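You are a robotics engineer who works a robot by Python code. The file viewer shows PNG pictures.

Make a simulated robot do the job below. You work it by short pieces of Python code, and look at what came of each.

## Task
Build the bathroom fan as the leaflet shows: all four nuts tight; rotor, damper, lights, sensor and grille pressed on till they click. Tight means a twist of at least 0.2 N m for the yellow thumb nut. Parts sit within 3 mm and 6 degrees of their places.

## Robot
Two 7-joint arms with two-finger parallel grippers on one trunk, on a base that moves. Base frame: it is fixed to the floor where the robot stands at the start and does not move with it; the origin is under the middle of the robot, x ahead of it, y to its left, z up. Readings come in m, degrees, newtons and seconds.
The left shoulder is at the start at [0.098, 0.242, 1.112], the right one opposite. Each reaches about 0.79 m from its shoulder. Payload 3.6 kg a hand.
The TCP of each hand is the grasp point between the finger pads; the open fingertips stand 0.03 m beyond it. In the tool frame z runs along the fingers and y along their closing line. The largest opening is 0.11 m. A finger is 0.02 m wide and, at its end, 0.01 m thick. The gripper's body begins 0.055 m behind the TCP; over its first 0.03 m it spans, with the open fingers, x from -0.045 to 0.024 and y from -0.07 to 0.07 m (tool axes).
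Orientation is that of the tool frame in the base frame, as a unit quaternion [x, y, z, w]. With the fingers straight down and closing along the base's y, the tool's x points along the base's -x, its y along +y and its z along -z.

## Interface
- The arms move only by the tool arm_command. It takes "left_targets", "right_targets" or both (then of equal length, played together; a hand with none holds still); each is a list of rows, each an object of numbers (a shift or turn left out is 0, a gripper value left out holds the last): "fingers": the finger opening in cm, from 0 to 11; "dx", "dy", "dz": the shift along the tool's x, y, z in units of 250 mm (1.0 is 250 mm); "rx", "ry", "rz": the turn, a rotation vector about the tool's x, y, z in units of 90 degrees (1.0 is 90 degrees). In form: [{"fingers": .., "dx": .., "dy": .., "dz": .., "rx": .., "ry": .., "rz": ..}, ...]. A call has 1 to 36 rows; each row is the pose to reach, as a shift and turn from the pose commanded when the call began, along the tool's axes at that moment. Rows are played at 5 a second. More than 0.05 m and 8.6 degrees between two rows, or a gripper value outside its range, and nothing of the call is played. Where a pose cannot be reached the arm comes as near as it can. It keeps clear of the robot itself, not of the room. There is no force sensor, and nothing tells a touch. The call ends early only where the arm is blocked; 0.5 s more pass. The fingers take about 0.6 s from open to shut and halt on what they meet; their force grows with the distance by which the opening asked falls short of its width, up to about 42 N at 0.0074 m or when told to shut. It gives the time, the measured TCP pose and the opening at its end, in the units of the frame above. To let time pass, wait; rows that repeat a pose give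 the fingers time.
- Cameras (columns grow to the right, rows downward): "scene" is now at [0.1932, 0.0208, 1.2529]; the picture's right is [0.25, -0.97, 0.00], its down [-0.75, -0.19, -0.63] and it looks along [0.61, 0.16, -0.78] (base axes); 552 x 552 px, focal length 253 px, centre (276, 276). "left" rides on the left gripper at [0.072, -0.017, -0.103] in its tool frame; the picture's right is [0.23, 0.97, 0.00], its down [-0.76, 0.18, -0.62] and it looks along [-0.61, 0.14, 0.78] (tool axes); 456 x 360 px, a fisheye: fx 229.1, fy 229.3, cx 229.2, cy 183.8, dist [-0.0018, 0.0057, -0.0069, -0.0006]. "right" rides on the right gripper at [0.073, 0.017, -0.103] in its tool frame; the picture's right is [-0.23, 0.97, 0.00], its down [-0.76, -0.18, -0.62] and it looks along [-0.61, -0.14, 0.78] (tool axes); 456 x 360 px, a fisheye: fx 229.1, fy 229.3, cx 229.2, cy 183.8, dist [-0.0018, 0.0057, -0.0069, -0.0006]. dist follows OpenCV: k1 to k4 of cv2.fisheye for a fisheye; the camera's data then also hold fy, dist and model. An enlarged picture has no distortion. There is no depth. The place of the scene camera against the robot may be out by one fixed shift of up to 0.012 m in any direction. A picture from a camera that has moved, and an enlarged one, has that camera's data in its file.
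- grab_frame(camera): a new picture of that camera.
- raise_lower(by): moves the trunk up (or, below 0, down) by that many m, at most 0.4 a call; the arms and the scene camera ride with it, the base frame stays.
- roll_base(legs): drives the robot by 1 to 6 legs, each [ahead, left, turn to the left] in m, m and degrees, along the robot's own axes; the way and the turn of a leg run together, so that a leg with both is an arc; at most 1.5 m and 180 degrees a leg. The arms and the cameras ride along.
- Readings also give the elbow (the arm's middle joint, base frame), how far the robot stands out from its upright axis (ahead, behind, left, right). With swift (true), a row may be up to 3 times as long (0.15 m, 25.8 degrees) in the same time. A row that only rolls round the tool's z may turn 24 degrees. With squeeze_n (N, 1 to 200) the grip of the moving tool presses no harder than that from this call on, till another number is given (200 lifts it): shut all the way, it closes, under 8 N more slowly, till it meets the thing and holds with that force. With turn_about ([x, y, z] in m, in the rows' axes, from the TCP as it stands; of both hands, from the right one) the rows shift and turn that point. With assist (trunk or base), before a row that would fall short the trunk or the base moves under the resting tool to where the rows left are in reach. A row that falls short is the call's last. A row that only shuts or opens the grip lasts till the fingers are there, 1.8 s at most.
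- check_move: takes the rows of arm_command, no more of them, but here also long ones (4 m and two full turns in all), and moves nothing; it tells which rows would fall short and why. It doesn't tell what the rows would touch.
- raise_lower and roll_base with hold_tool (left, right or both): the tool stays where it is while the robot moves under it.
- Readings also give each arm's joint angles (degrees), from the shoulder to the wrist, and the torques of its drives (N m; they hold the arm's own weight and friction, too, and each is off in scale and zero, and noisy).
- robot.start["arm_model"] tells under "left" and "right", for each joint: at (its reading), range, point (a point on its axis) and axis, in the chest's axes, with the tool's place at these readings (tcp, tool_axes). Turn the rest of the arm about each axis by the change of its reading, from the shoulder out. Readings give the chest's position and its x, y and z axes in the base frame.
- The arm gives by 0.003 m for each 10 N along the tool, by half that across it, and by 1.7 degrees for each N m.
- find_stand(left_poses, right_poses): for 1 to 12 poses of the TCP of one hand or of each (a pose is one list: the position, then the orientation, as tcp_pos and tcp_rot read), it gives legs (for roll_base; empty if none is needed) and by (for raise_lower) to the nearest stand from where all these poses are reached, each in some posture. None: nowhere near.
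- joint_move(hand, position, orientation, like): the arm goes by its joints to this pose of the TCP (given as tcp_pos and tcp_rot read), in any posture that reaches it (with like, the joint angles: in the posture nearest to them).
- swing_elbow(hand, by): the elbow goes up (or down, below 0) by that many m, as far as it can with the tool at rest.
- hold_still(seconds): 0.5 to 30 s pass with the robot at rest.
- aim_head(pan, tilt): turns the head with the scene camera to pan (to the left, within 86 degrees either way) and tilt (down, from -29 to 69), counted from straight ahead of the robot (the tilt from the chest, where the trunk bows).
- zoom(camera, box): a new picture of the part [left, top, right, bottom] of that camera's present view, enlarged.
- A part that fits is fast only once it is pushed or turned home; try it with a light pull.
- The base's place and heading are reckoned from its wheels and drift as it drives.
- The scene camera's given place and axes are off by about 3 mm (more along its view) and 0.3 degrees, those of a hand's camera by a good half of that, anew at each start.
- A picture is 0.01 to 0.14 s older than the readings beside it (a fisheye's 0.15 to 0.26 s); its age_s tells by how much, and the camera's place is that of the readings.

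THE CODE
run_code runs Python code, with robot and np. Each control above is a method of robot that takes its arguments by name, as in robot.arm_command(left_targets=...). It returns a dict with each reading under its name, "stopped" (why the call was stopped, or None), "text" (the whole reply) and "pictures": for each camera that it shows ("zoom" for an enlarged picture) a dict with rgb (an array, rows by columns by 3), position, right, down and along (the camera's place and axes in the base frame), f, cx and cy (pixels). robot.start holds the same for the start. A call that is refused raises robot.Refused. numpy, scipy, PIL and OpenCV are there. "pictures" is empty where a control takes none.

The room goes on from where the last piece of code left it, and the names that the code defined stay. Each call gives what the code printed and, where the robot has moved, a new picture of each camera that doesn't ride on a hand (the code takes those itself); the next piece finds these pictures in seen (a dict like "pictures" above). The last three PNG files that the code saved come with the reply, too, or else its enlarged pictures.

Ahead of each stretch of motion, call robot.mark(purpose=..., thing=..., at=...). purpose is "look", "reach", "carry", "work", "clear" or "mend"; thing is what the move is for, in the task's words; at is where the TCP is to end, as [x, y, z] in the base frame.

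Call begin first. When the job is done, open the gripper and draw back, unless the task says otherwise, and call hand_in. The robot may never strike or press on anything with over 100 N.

Request:
begin()

```text
The code runs in /workdir/runs/start0.
time: 0.0
left_tcp_pos: [0.478, 0.3428, 1.1316]
left_tcp_rot: [-0.001, 1.0, 0.0, 0.0]
left_finger_gap: 0.11
left_joint angles: [144.1, 58.0, -107.0, 95.9, 163.9, -135.0, 88.6]
left_joint torques: [12.04, -5.32, 6.76, -3.5, 0.08, 0.21, -0.06]
left_elbow: [0.2457, 0.4924, 1.2316]
right_tcp_pos: [0.3429, -0.0656, 1.2078]
right_tcp_rot: [-0.001, 1.0, 0.0, -0.001]
right_finger_gap: 0.1101
right_joint angles: [143.3, 23.7, -79.4, 104.3, -93.1, 130.4, -137.5]
right_joint torques: [10.49, 0.37, 4.28, -4.15, 0.08, -0.03, -0.05]
right_elbow: [0.3197, -0.3422, 1.312]
trunk travel left (down, up): [-0.229, 0.534]
robot x, y, heading: [0.001, 0.003, 0.1]
stands out: [0.528, 0.27, 0.563, 0.401]
chest position: [0.0797, 0.0005, 1.1159]
chest axes: [[0.9758, 0.0, -0.2188], [0.0, 1.0, -0.0001], [0.2188, 0.0001, 0.9758]]
head pan, tilt: [14.3, 50.8]
at 0 s; pictures: scene
```

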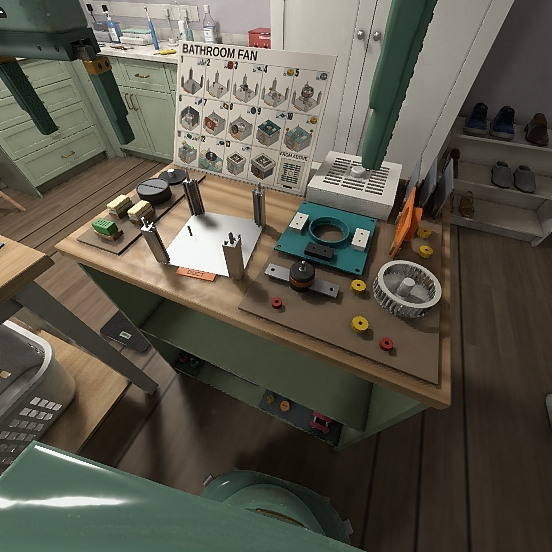

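```python
import json
from PIL import Image
print(robot.start.keys())
print(robot.start['text'])
print(robot.start['arm_model'])
p=robot.start['pictures']['scene']
print({k:v for k,v in p.items() if k!='rgb'})
r=robot.zoom(camera='scene',box=[168,35,340,207])
z=r['pictures']['zoom']
print(z['rgb'].shape,{k:v for k,v in z.items() if k!='rgb'})
Image.fromarray(z['rgb']).resize((1104,1104),Image.LANCZOS).save('leaf.png')
```

```text
dict_keys(['stopped', 'text', 'time', 'left_tcp_pos', 'left_tcp_rot', 'left_finger_gap', 'left_joint angles', 'left_joint torques', 'left_elbow', 'right_tcp_pos', 'right_tcp_rot', 'right_finger_gap', 'right_joint angles', 'right_joint torques', 'right_elbow', 'trunk travel left (down, up)', 'robot x, y, heading', 'stands out', 'chest position', 'chest axes', 'head pan, tilt', 'pictures', 'arm_model'])
time: 0.0
left_tcp_pos: [0.478, 0.3428, 1.1316]
left_tcp_rot: [-0.001, 1.0, 0.0, 0.0]
left_finger_gap: 0.11
left_joint angles: [144.1, 58.0, -107.0, 95.9, 163.9, -135.0, 88.6]
left_joint torques: [12.04, -5.32, 6.76, -3.5, 0.08, 0.21, -0.06]
left_elbow: [0.2457, 0.4924, 1.2316]
right_tcp_pos: [0.3429, -0.0656, 1.2078]
right_tcp_rot: [-0.001, 1.0, 0.0, -0.001]
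right_finger_gap: 0.1101
right_joint angles: [143.3, 23.7, -79.4, 104.3, -93.1, 130.4, -137.5]
right_joint torques: [10.49, 0.37, 4.28, -4.15, 0.08, -0.03, -0.05]
right_elbow: [0.3197, -0.3422, 1.312]
trunk travel left (down, up): [-0.229, 0.534]
robot x, y, heading: [0.001, 0.003, 0.1]
stands out: [0.528, 0.27, 0.563, 0.401]
chest position: [0.0797, 0.0005, 1.1159]
chest axes: [[0.9758, 0.0, -0.2188], [0.0, 1.0, -0.0001], [0.2188, 0.0001, 0.9758]]
head pan, tilt: [14.3, 50.8]
{'left': {'at': [144.11, 57.98, -106.97, 95.93, 163.86, -135.03, 88.55], 'range': [[-66.0, 170.0], [-23.0, 147.0], [-147.0, 147.0], [2.0, 144.0], [-164.0, 164.0], [-164.0, 164.0], [-172.0, 172.0]], 'point': [[0.0193, 0.1735, 0.0002], [0.0193, 0.2416, 0.0002], [0.0484, 0.3209, 0.0404], [0.137, 0.4913, 0.1485], [0.2104, 0.4598, 0.2029], [0.3427, 0.3438, 0.2889], [0.3548, 0.3438, 0.2353]], 'axis': [[0.0, -1.0, -0.0001], [-0.8105, -0.0001, 0.5858], [-0.3106, -0.8478, -0.4299], [0.6303, 0.1549, -0.7608], [-0.6757, 0.5921, -0.4392], [-0.9542, -0.023, 0.2981], [-0.2193, 0.0, 0.9757]], 'slides': [False, False, False, False, False, False, False], 'tcp': [0.3844, 0.3438, 0.1035], 'tool_axes': [[-0.9757, -0.0013, -0.2193], [-0.0013, 1.0, -0.0003], [0.2193, 0.0, -0.9757]]}, 'right': {'at': [143.29, 23.66, -79.43, 104.32, -93.13, 130.44, -137.45], 'range': [[-66.0, 170.0], [-23.0, 147.0], [-147.0, 147.0], [2.0, 144.0], [-164.0, 164.0], [-164.0, 164.0], [-172.0, 172.0]], 'point': [[0.0193, -0.1738, 0.0001], [0.0193, -0.2418, 0.0001], [0.0705, -0.2794, 0.0689], [0.1926, -0.3408, 0.2417], [0.2042, -0.2561, 0.2869], [0.1944, -0.0658, 0.3321], [0.2064, -0.0658, 0.2785]], 'axis': [[0.0, -1.0, -0.0001], [0.802, 0.0001, -0.5973], [0.5471, -0.4013, 0.7345], [-0.8323, -0.1681, 0.5281], [-0.0496, 0.9716, 0.2312], [-0.4627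, 0.6377, -0.6158], [0.2182, 0.0002, -0.9759]], 'slides': [False, False, False, False, False, False, False], 'tcp': [0.2359, -0.0658, 0.1467], 'tool_axes': [[-0.9759, -0.0006, -0.2182], [-0.0006, 1.0, 0.0001], [0.2182, 0.0002, -0.9759]]}}
{'position': array([0.1932, 0.0208, 1.2529]), 'right': array([ 0.2464, -0.9692,  0.    ]), 'down': array([-0.7518, -0.1911, -0.6311]), 'along': array([ 0.6117,  0.1555, -0.7757]), 'f': 252.8, 'cx': 276.0, 'cy': 276.0, 'age_s': 0.037}
(552, 552, 3) {'position': array([0.1932, 0.0208, 1.2529]), 'right': array([ 0.2464, -0.9692,  0.    ]), 'down': array([-0.7518, -0.1911, -0.6311]), 'along': array([ 0.6117,  0.1555, -0.7757]), 'f': 811.3, 'cx': 346.6, 'cy': 773.4, 'age_s': 0.037}
at 0 s; pictures: leaf.png
```

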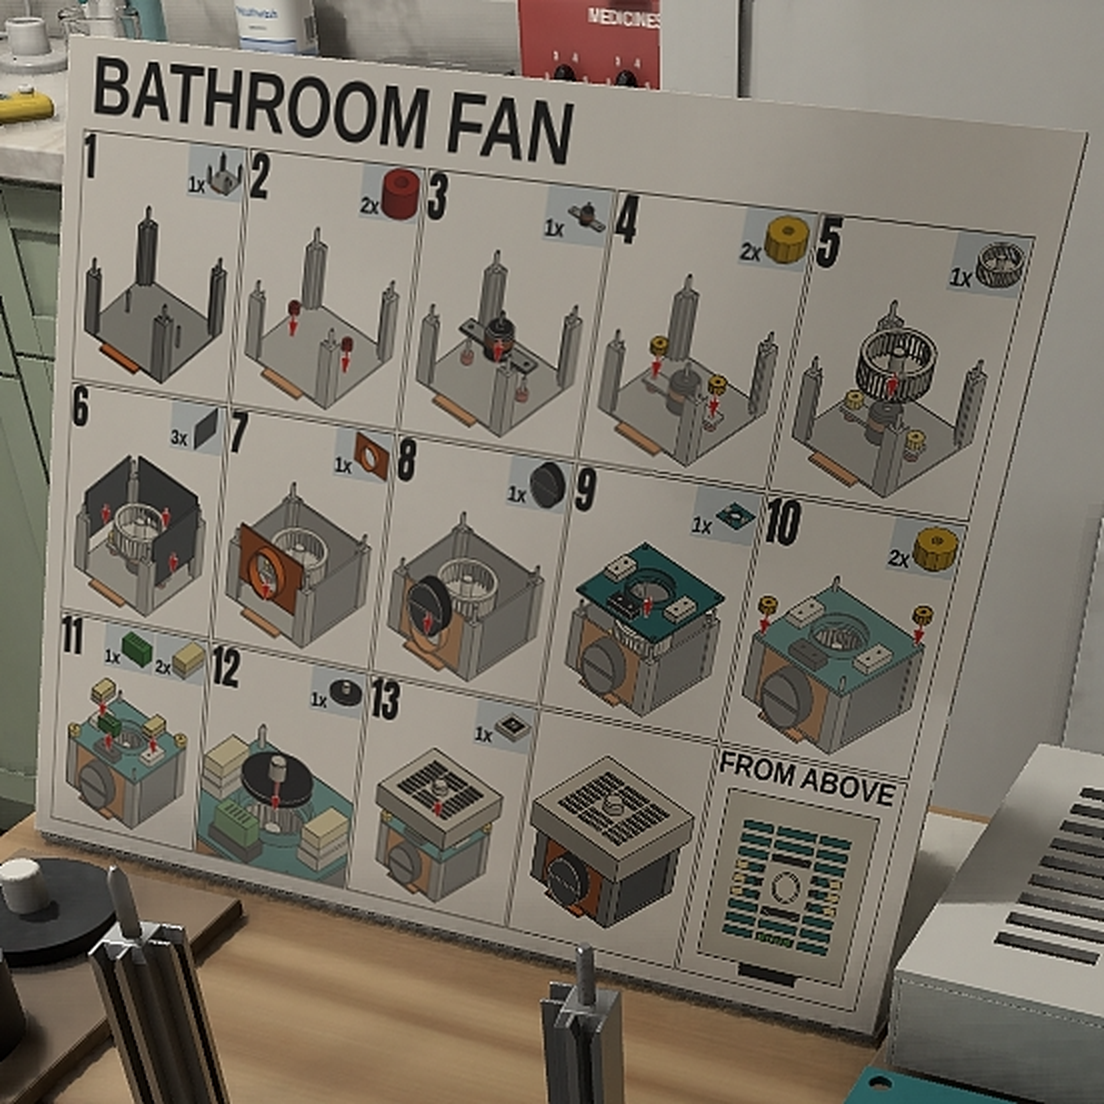

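```python
def Z(box,name,cam='scene',size=1104):
    r=robot.zoom(camera=cam,box=[float(b) for b in box])
    z=r['pictures']['zoom']
    im=Image.fromarray(z['rgb'])
    s=size/max(im.size)
    im.resize((int(im.size[0]*s),int(im.size[1]*s)),Image.LANCZOS).save(name)
    return z
z=Z([176,50,246,120],'a.png')
z=Z([230,55,332,135],'b.png')
z=Z([172,94,252,174],'c.png')
```

```text
at 0 s; pictures: a.png, b.png, c.png
```

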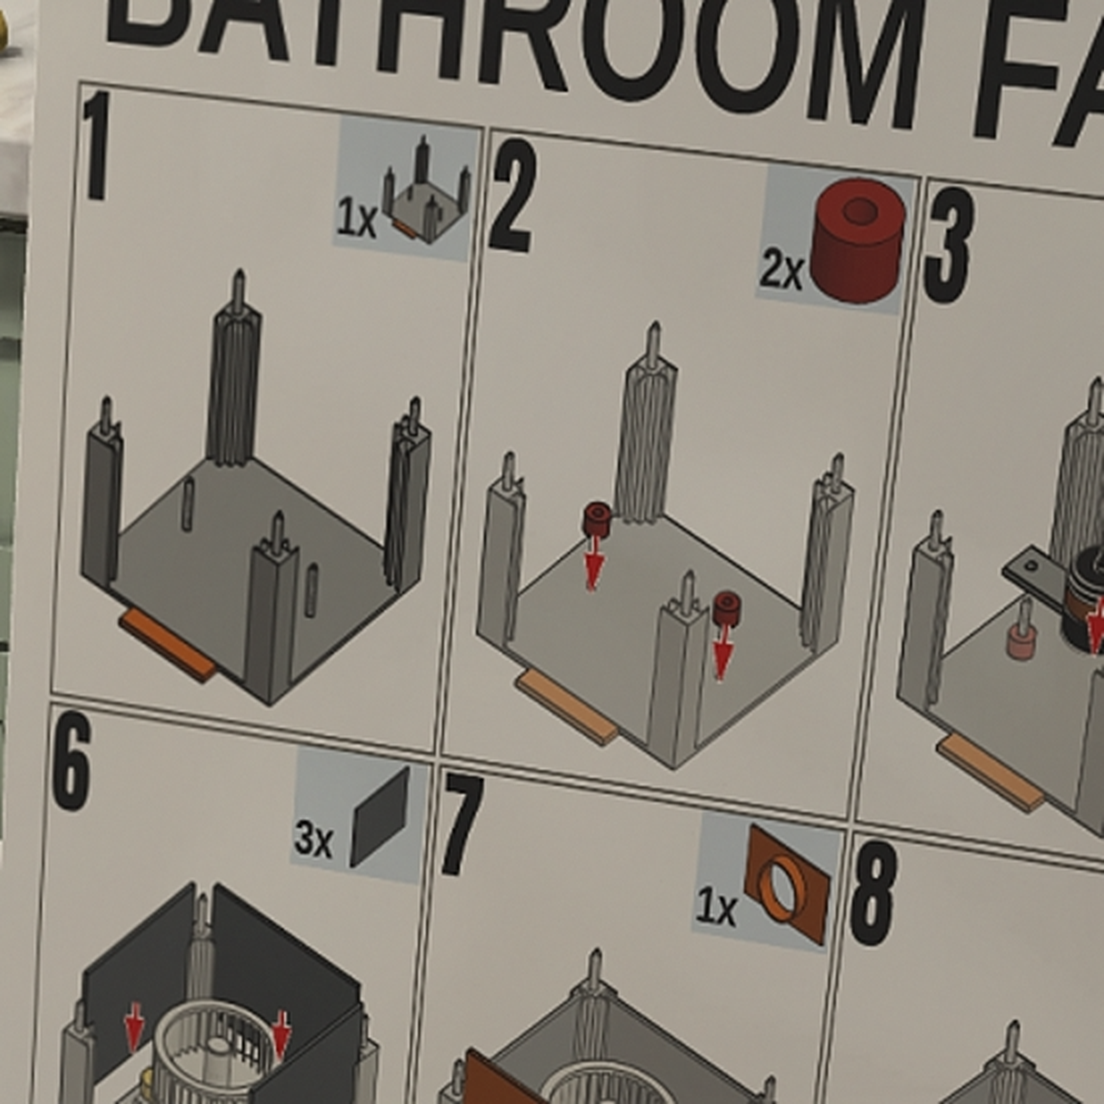

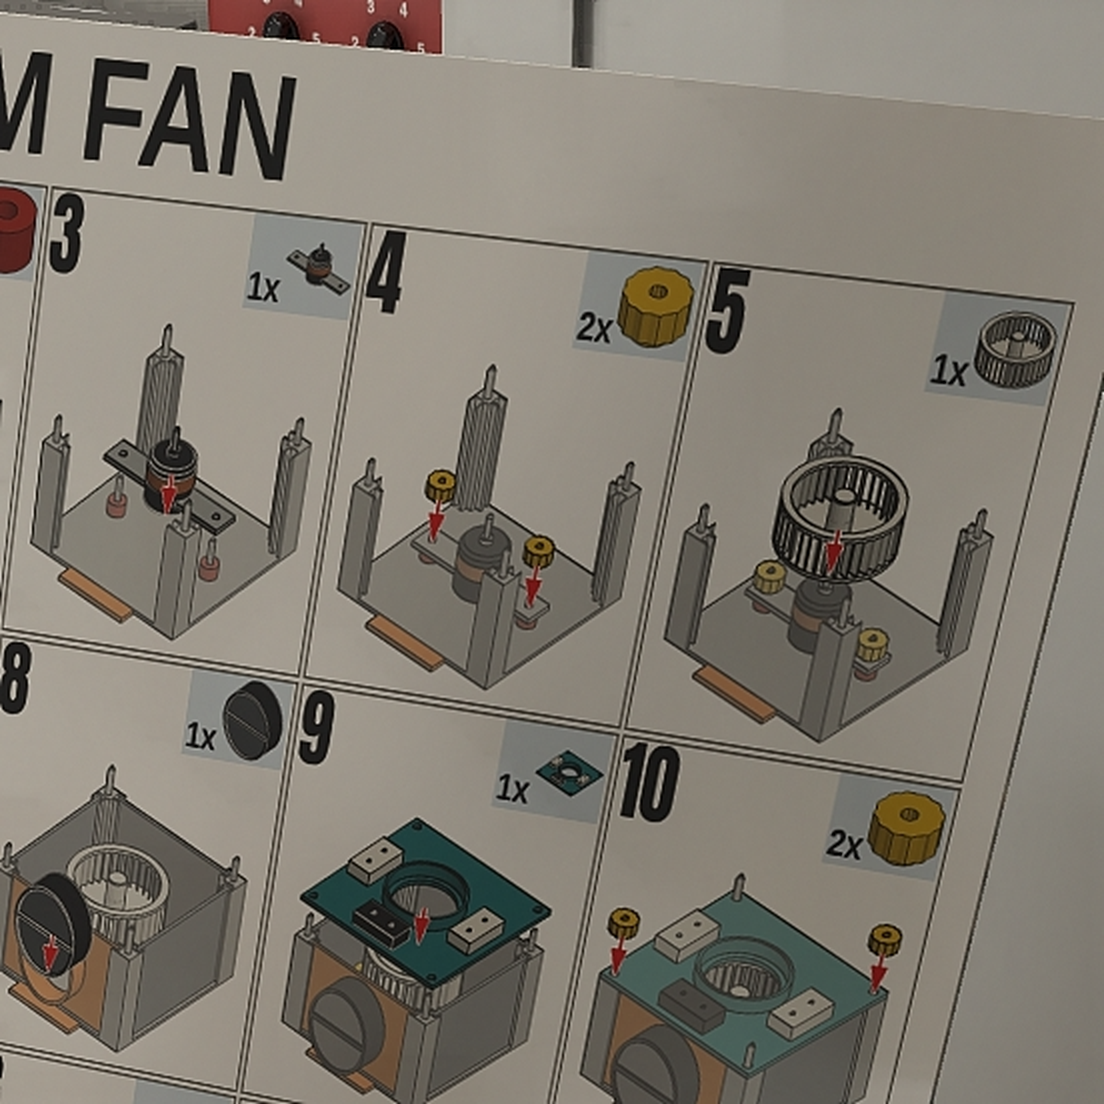

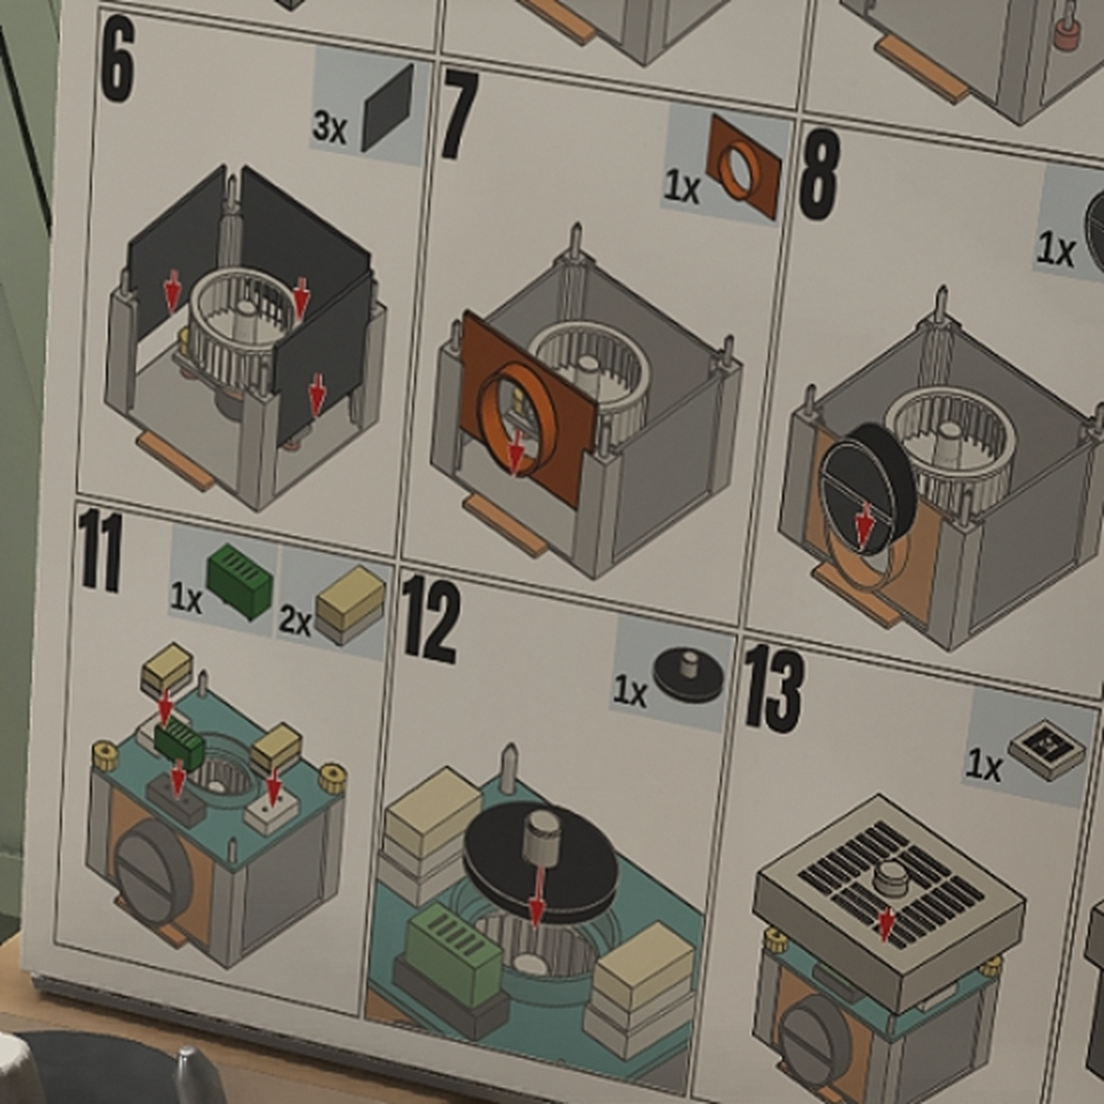

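```python
z=Z([240,120,320,200],'a.png')
z=Z([70,150,210,290],'b.png')
z=Z([135,165,275,305],'c.png')
```

```text
at 0 s; pictures: a.png, b.png, c.png
```

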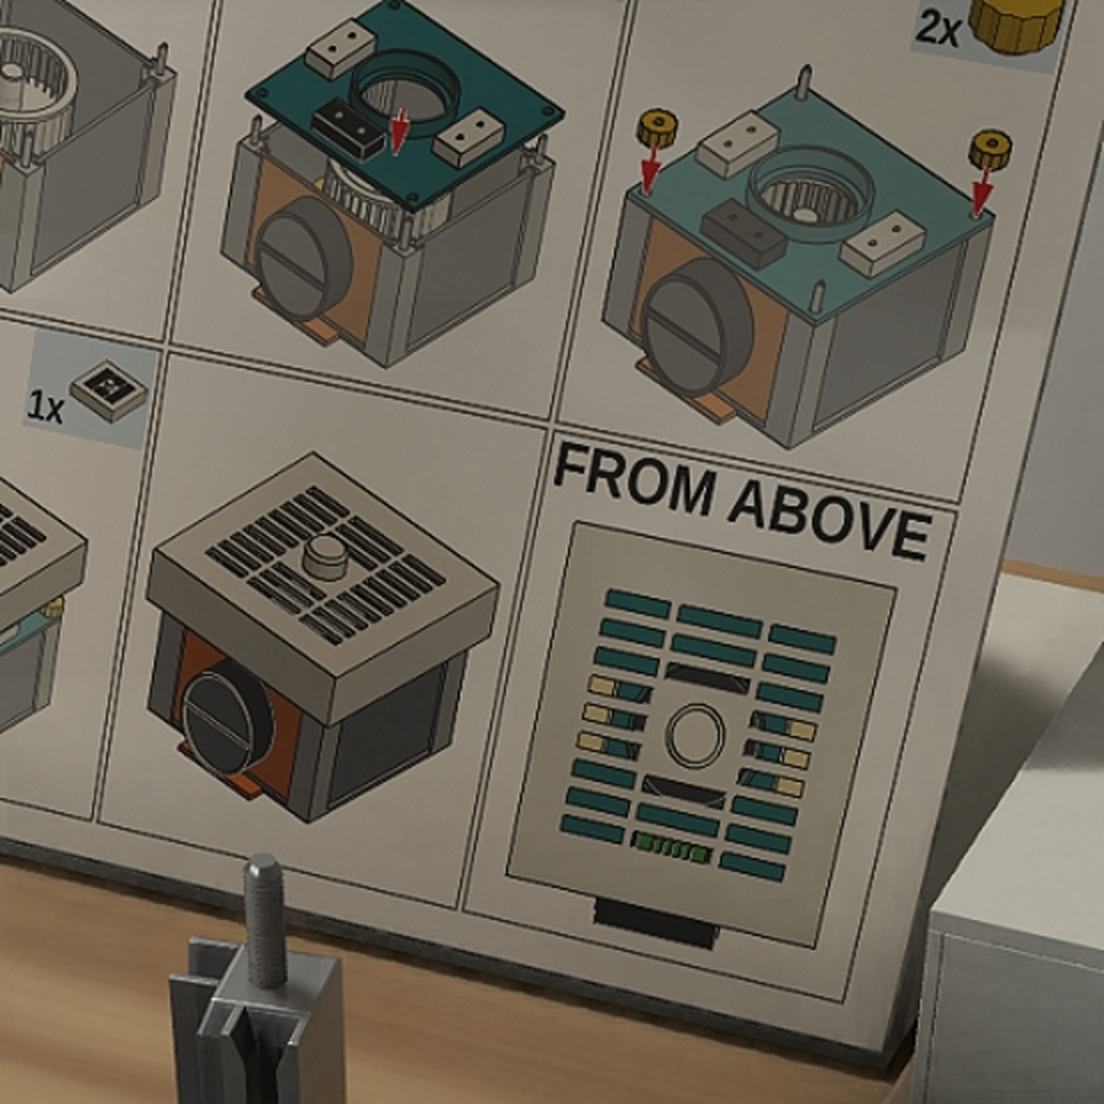

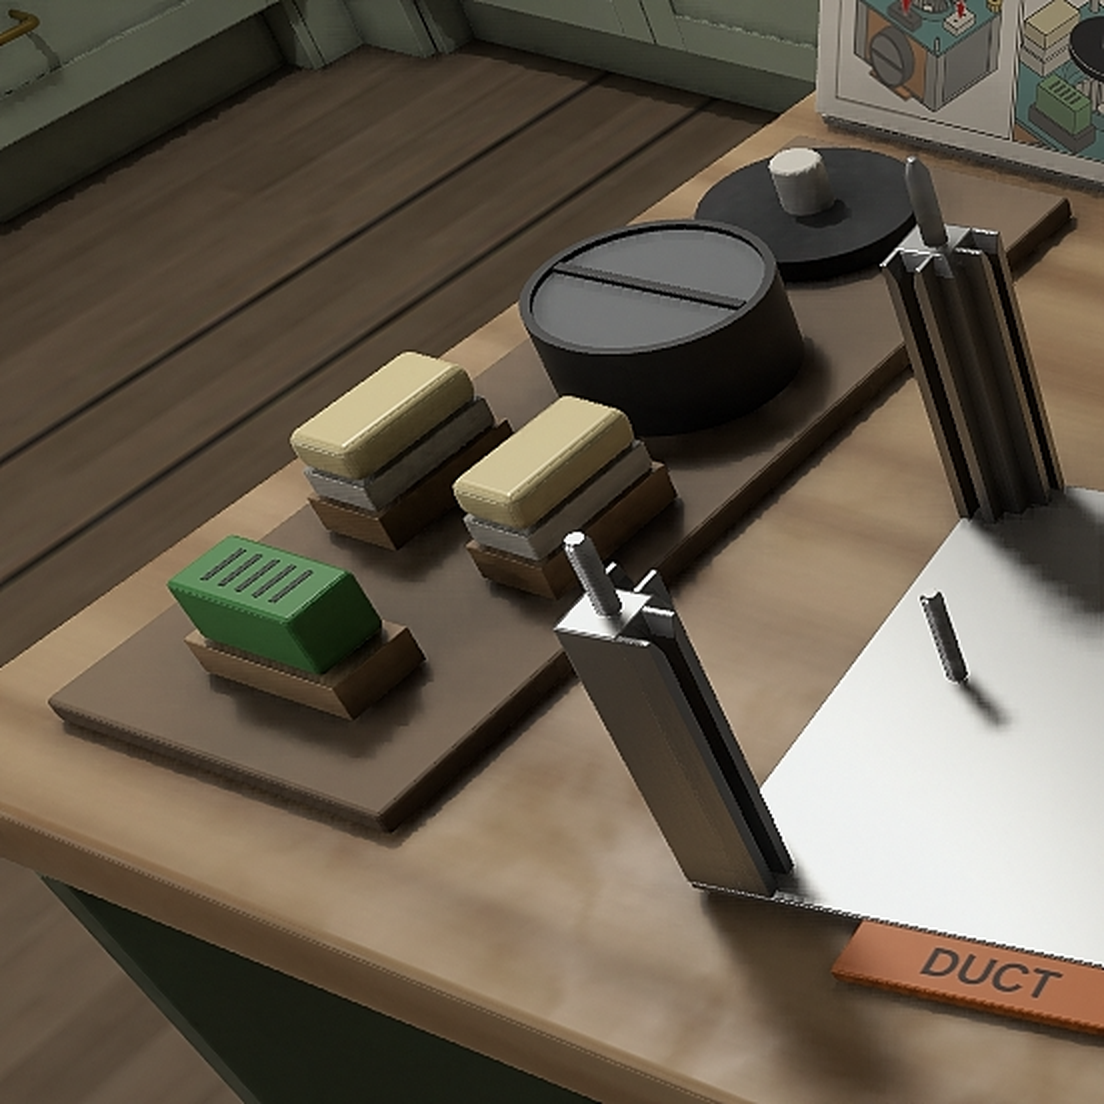

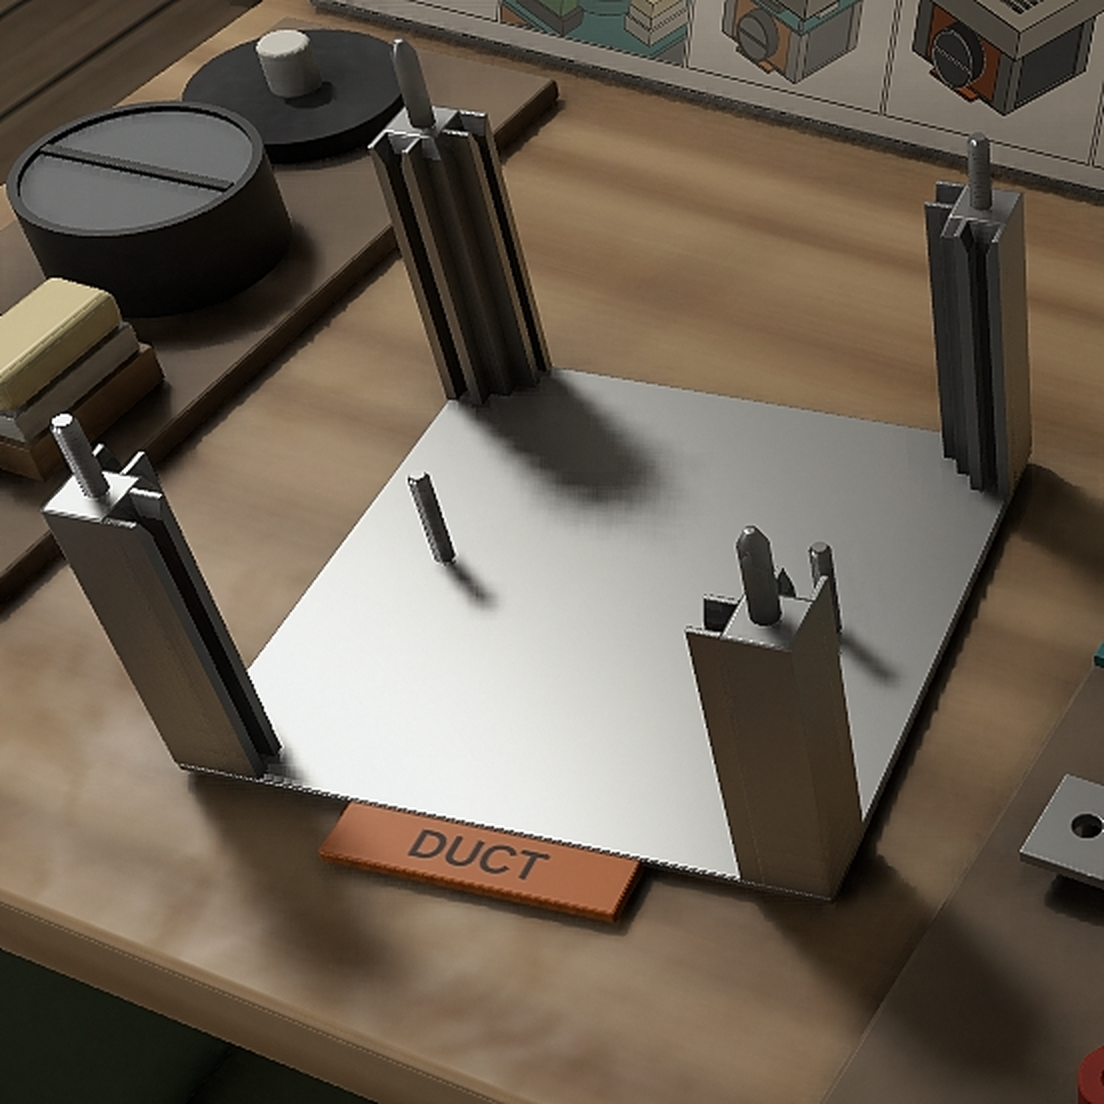

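```python
z=Z([260,190,400,330],'a.png')
z=Z([340,230,460,350],'b.png')
z=Z([300,130,470,300],'c.png')
```

```text
at 0 s; pictures: a.png, b.png, c.png
```

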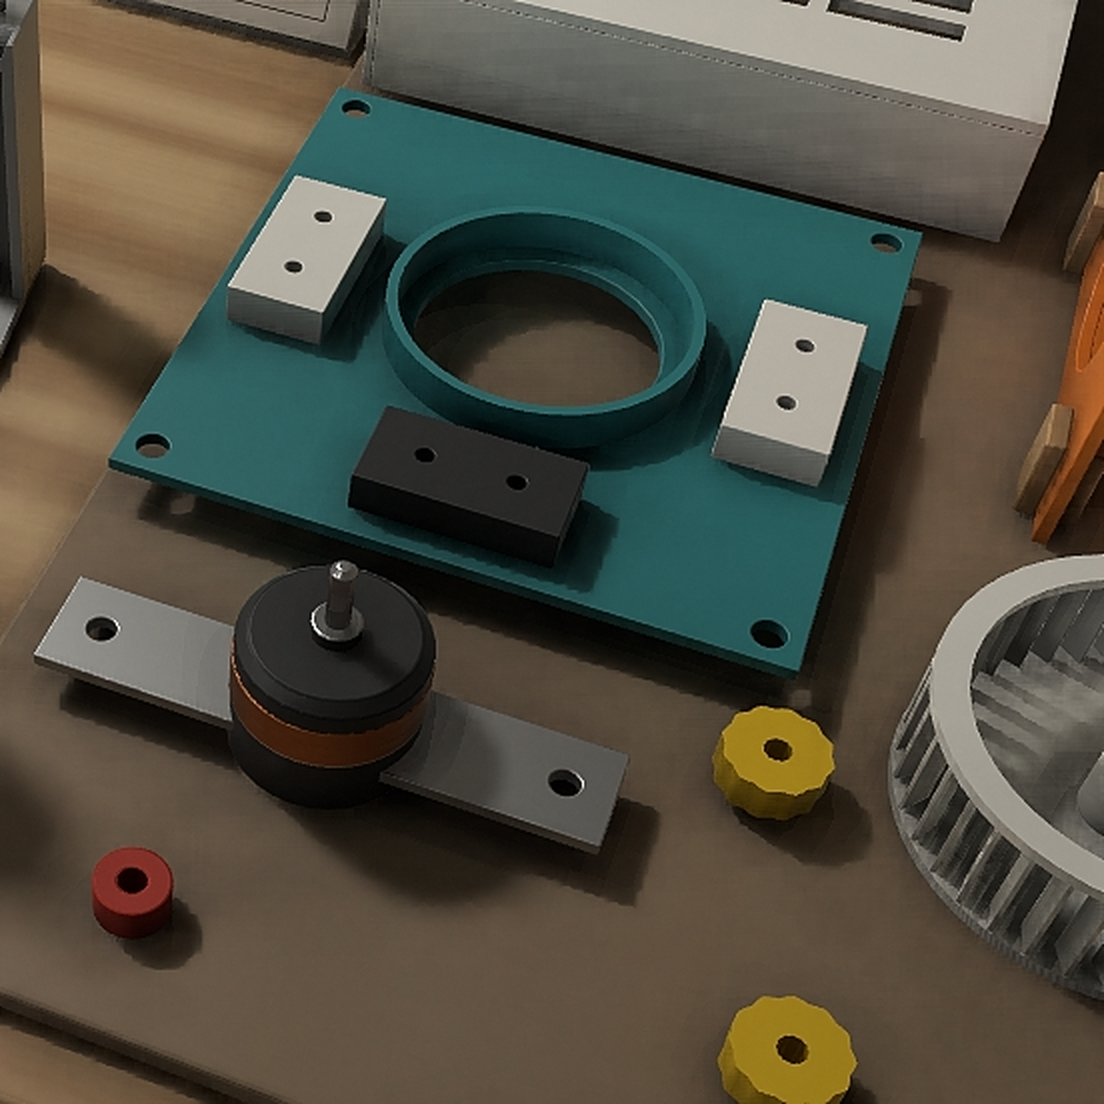

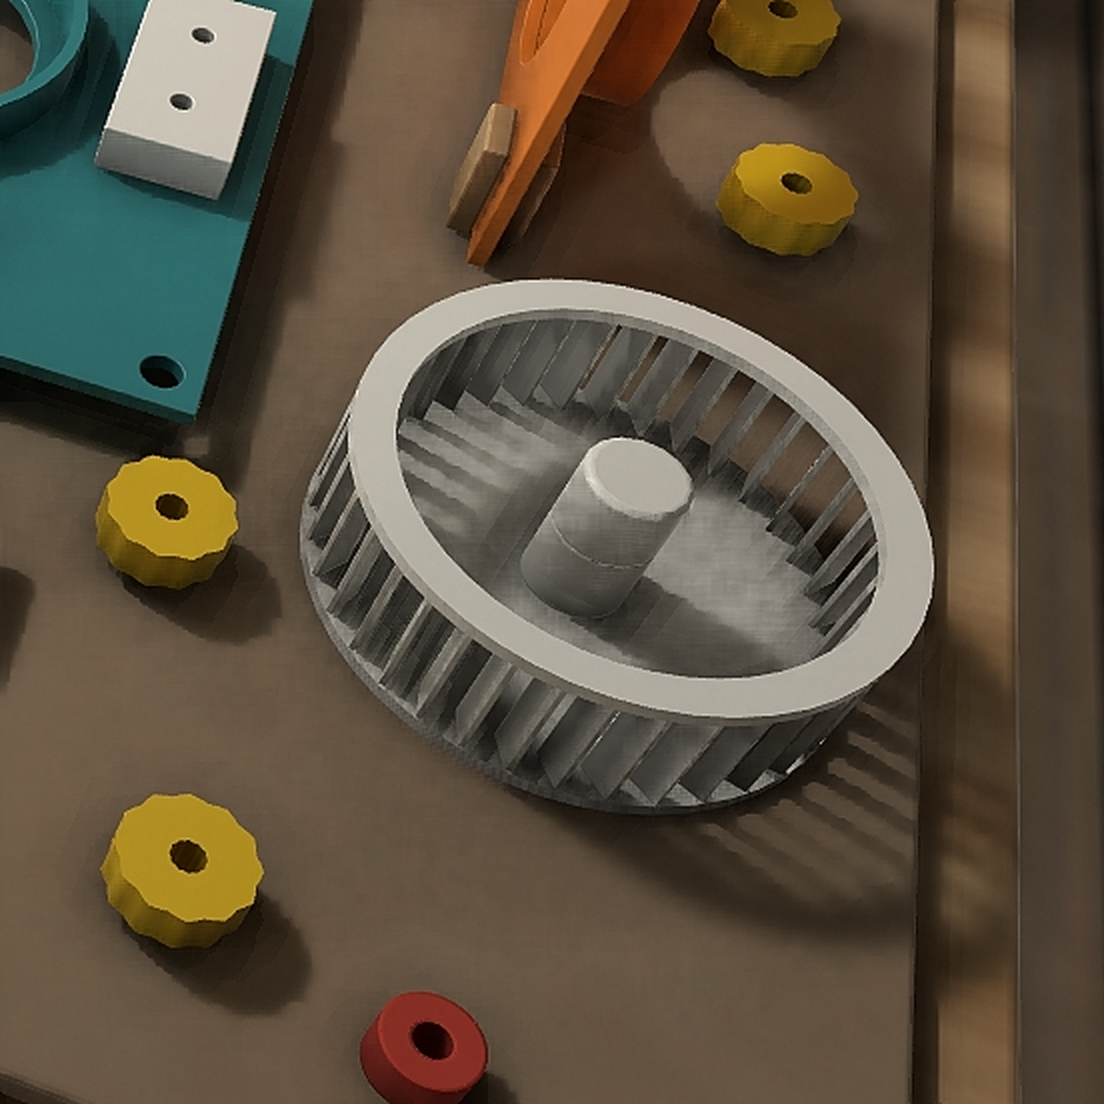

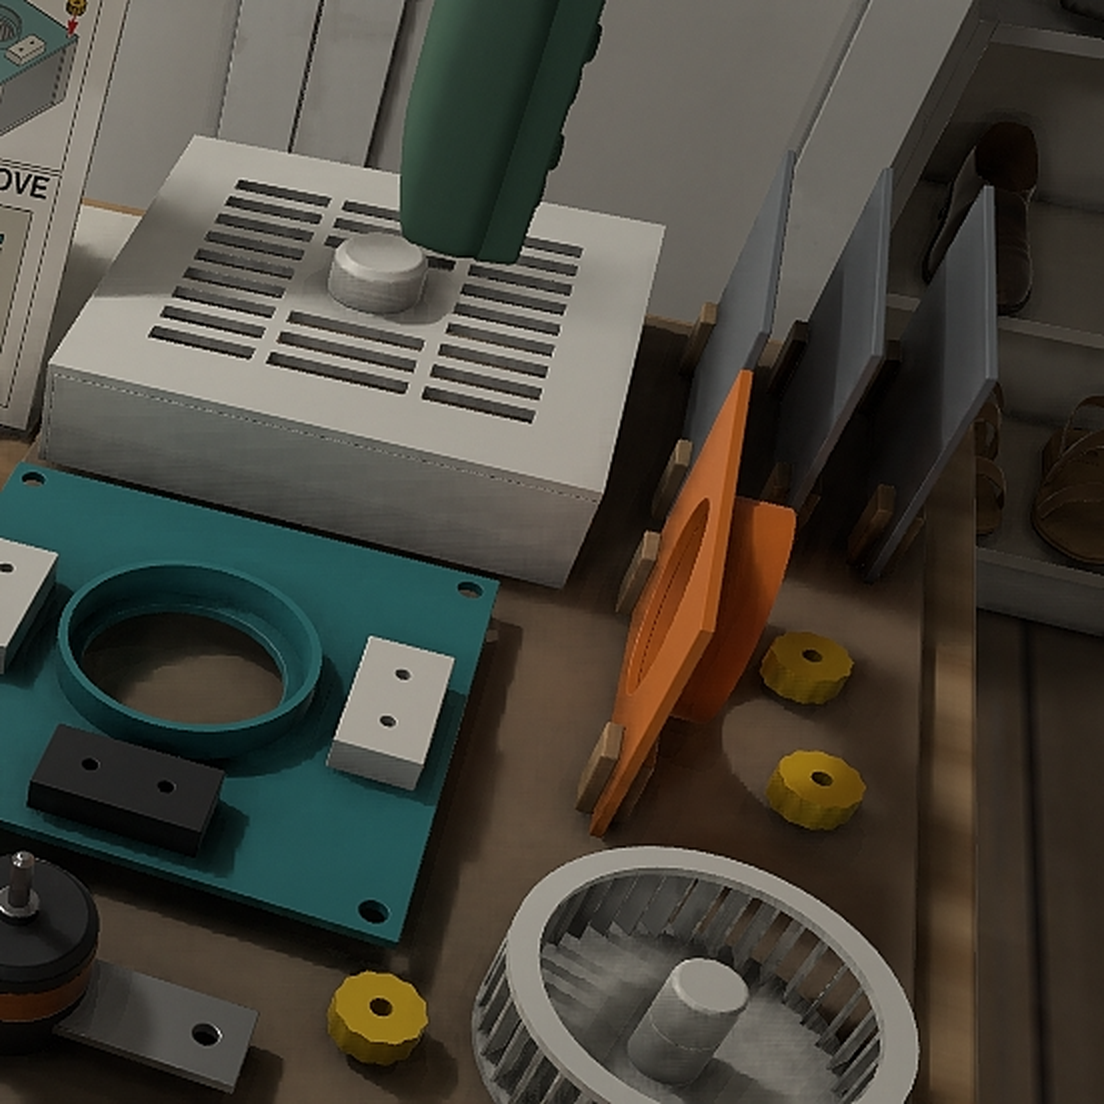

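```python
for c in ['left','right']:
    r=robot.grab_frame(camera=c)
    p=r['pictures'][c]
    print({k:v for k,v in p.items() if k!='rgb'})
    Image.fromarray(p['rgb']).resize((1140,900),Image.LANCZOS).save(c+'.png')
print(r['text'])
```

```text
{'position': array([0.407 , 0.327 , 1.2362]), 'right': array([-2.291e-01,  9.734e-01, -2.000e-04]), 'down': array([0.7622, 0.1795, 0.6221]), 'along': array([ 0.6055,  0.1423, -0.783 ]), 'f': 229.1, 'cx': 229.2, 'cy': 183.8, 'fy': 229.3, 'dist': array([-0.0018,  0.0057, -0.0069, -0.0006]), 'model': 'fisheye', 'age_s': 0.198}
{'position': array([ 0.2702, -0.0486,  1.3105]), 'right': array([ 0.2273,  0.9738, -0.    ]), 'down': array([ 0.7624, -0.1779,  0.6222]), 'along': array([ 0.606 , -0.1415, -0.7829]), 'f': 229.1, 'cx': 229.2, 'cy': 183.8, 'fy': 229.3, 'dist': array([-0.0018,  0.0057, -0.0069, -0.0006]), 'model': 'fisheye', 'age_s': 0.238}
taken
at 0 s; pictures: left.png, right.png
```

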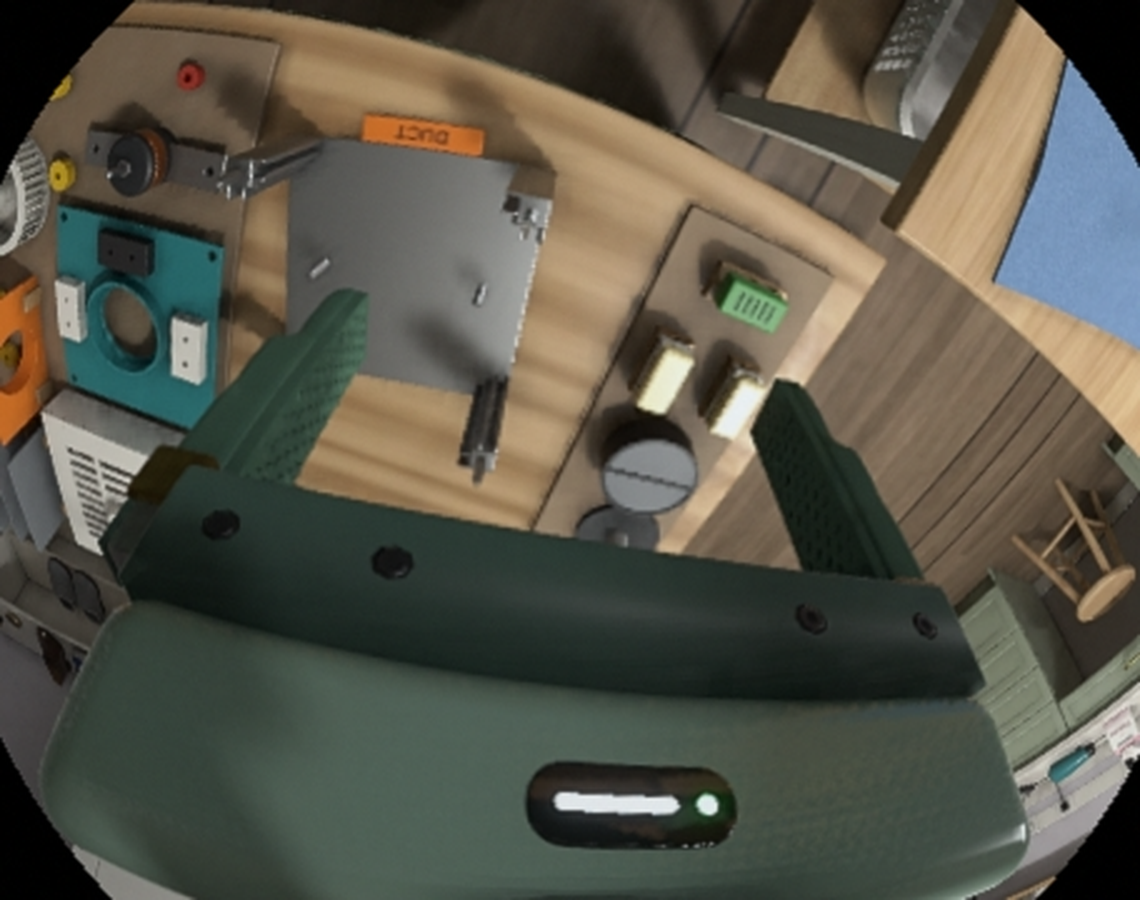

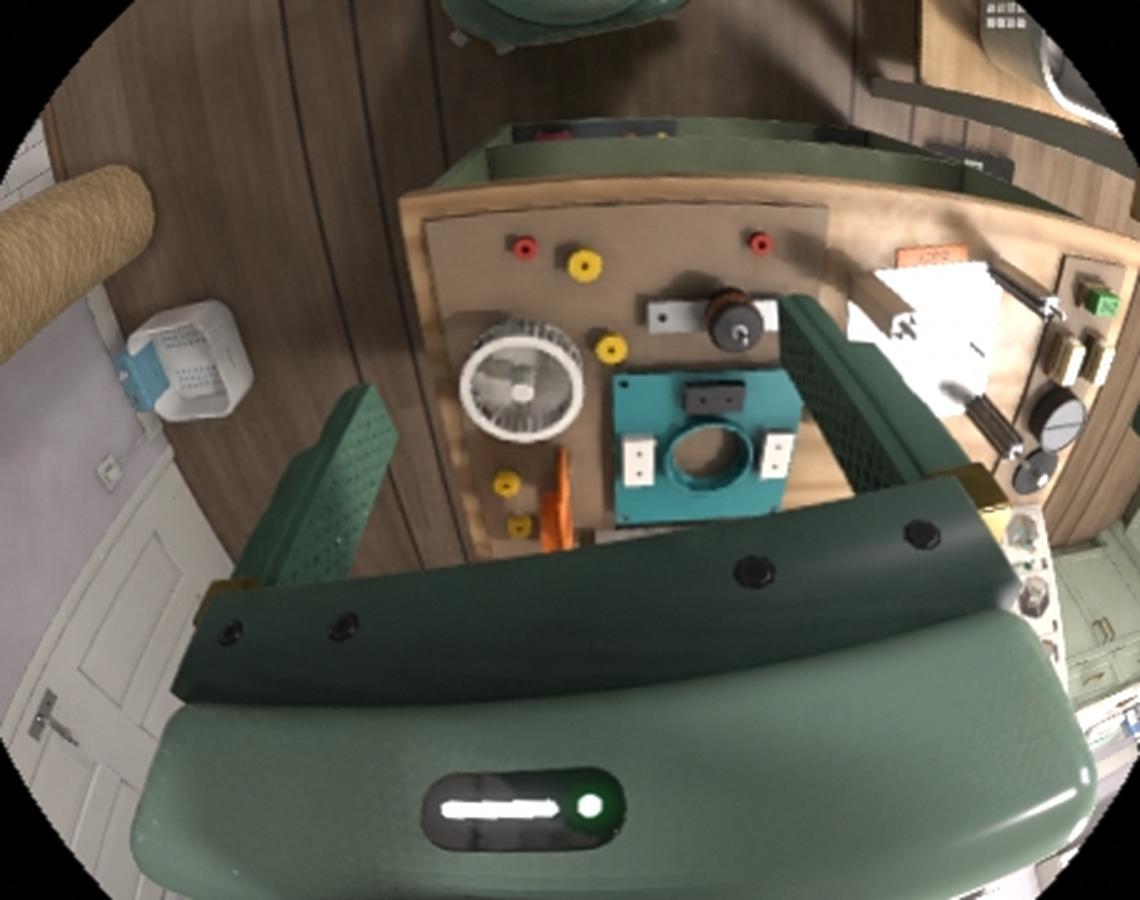

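```python
lib='''
import numpy as np, cv2, pickle
from PIL import Image, ImageDraw
from scipy.spatial.transform import Rotation as Rot, Slerp
from scipy.optimize import least_squares
np.set_printoptions(precision=4,suppress=True,linewidth=160)
def camR(p): 
    M=np.array([p['right'],p['down'],p['along']]).T
    u,s,vt=np.linalg.svd(M); return u@vt
def ray(p,uv):
    uv=np.asarray(uv,float)
    if p.get('model')=='fisheye':
        x=(uv[0]-p['cx'])/p['f']; y=(uv[1]-p['cy'])/p['fy']
        td=np.hypot(x,y); t=td; k=p['dist']
        for i in range(10):
            t=td/(1+k[0]*t**2+k[1]*t**4+k[2]*t**6+k[3]*t**8)
        d=np.array([x/td*np.sin(t),y/td*np.sin(t),np.cos(t)])
    else:
        d=np.array([(uv[0]-p['cx'])/p['f'],(uv[1]-p['cy'])/p.get('fy',p['f']),1.])
    d=camR(p)@d
    return np.array(p['position'],float), d/np.linalg.norm(d)
def proj(p,X):
    X=np.asarray(X,float)
    c=(X-p['position'])@camR(p)
    if p.get('model')=='fisheye':
        r=np.hypot(c[...,0],c[...,1]); t=np.arctan2(r,c[...,2]); k=p['dist']
        td=t*(1+k[0]*t**2+k[1]*t**4+k[2]*t**6+k[3]*t**8)
        return np.stack([p['cx']+p['f']*td*c[...,0]/r,p['cy']+p['fy']*td*c[...,1]/r],-1)
    return np.stack([p['cx']+p['f']*c[...,0]/c[...,2],p['cy']+p.get('fy',p['f'])*c[...,1]/c[...,2]],-1)
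def onz(p,uv,z):
    o,d=ray(p,uv); return o+d*(z-o[2])/d[2]
def onplane(p,uv,p0,n):
    o,d=ray(p,uv); return o+d*((np.array(p0)-o)@n)/(d@n)
def tri(obs):
    A=np.zeros((3,3)); b=np.zeros(3); rs=[ray(p,uv) for p,uv in obs]
    for o,d in rs:
        M=np.eye(3)-np.outer(d,d); A+=M; b+=M@o
    X=np.linalg.solve(A,b)
    return X,[float(np.linalg.norm(np.cross(X-o,d))) for o,d in rs]
'''
open('/workdir/lib1.py','w').write(lib)
exec(lib)
PICS={}
def Z(box,name,cam='scene',size=1104):
    r=robot.zoom(camera=cam,box=[float(b) for b in box])
    z=r['pictures']['zoom']
    im=Image.fromarray(z['rgb'])
    s=size/max(im.size)
    if name: im.resize((int(im.size[0]*s),int(im.size[1]*s)),Image.LANCZOS).save(name)
    return z
z=Z([100,30,240,200],'a.png','left'); print(z['rgb'].shape,{k:v for k,v in z.items() if k!='rgb'})
z=Z([160,70,320,230],'b.png','right'); print(z['rgb'].shape,{k:v for k,v in z.items() if k!='rgb'})
z=Z([220,70,360,220],'c.png','left'); print(z['rgb'].shape,{k:v for k,v in z.items() if k!='rgb'})
```

```text
(456, 456, 3) {'position': array([0.407 , 0.327 , 1.2362]), 'right': array([-0.2291,  0.9734, -0.0002]), 'down': array([0.7622, 0.1795, 0.6221]), 'along': array([ 0.6055,  0.1423, -0.783 ]), 'f': 455.8, 'cx': 391.6, 'cy': 419.7, 'age_s': 0.198}
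(456, 456, 3) {'position': array([ 0.2702, -0.0486,  1.3105]), 'right': array([ 0.2273,  0.9738, -0.    ]), 'down': array([ 0.7624, -0.1779,  0.6222]), 'along': array([ 0.606 , -0.1415, -0.7829]), 'f': 569.0, 'cx': 194.2, 'cy': 330.2, 'age_s': 0.238}
(456, 456, 3) {'position': array([0.407 , 0.327 , 1.2362]), 'right': array([-0.2291,  0.9734, -0.0002]), 'down': array([0.7622, 0.1795, 0.6221]), 'along': array([ 0.6055,  0.1423, -0.783 ]), 'f': 570.7, 'cx': 36.9, 'cy': 353.3, 'age_s': 0.198}
at 0 s; pictures: a.png, b.png, c.png
```

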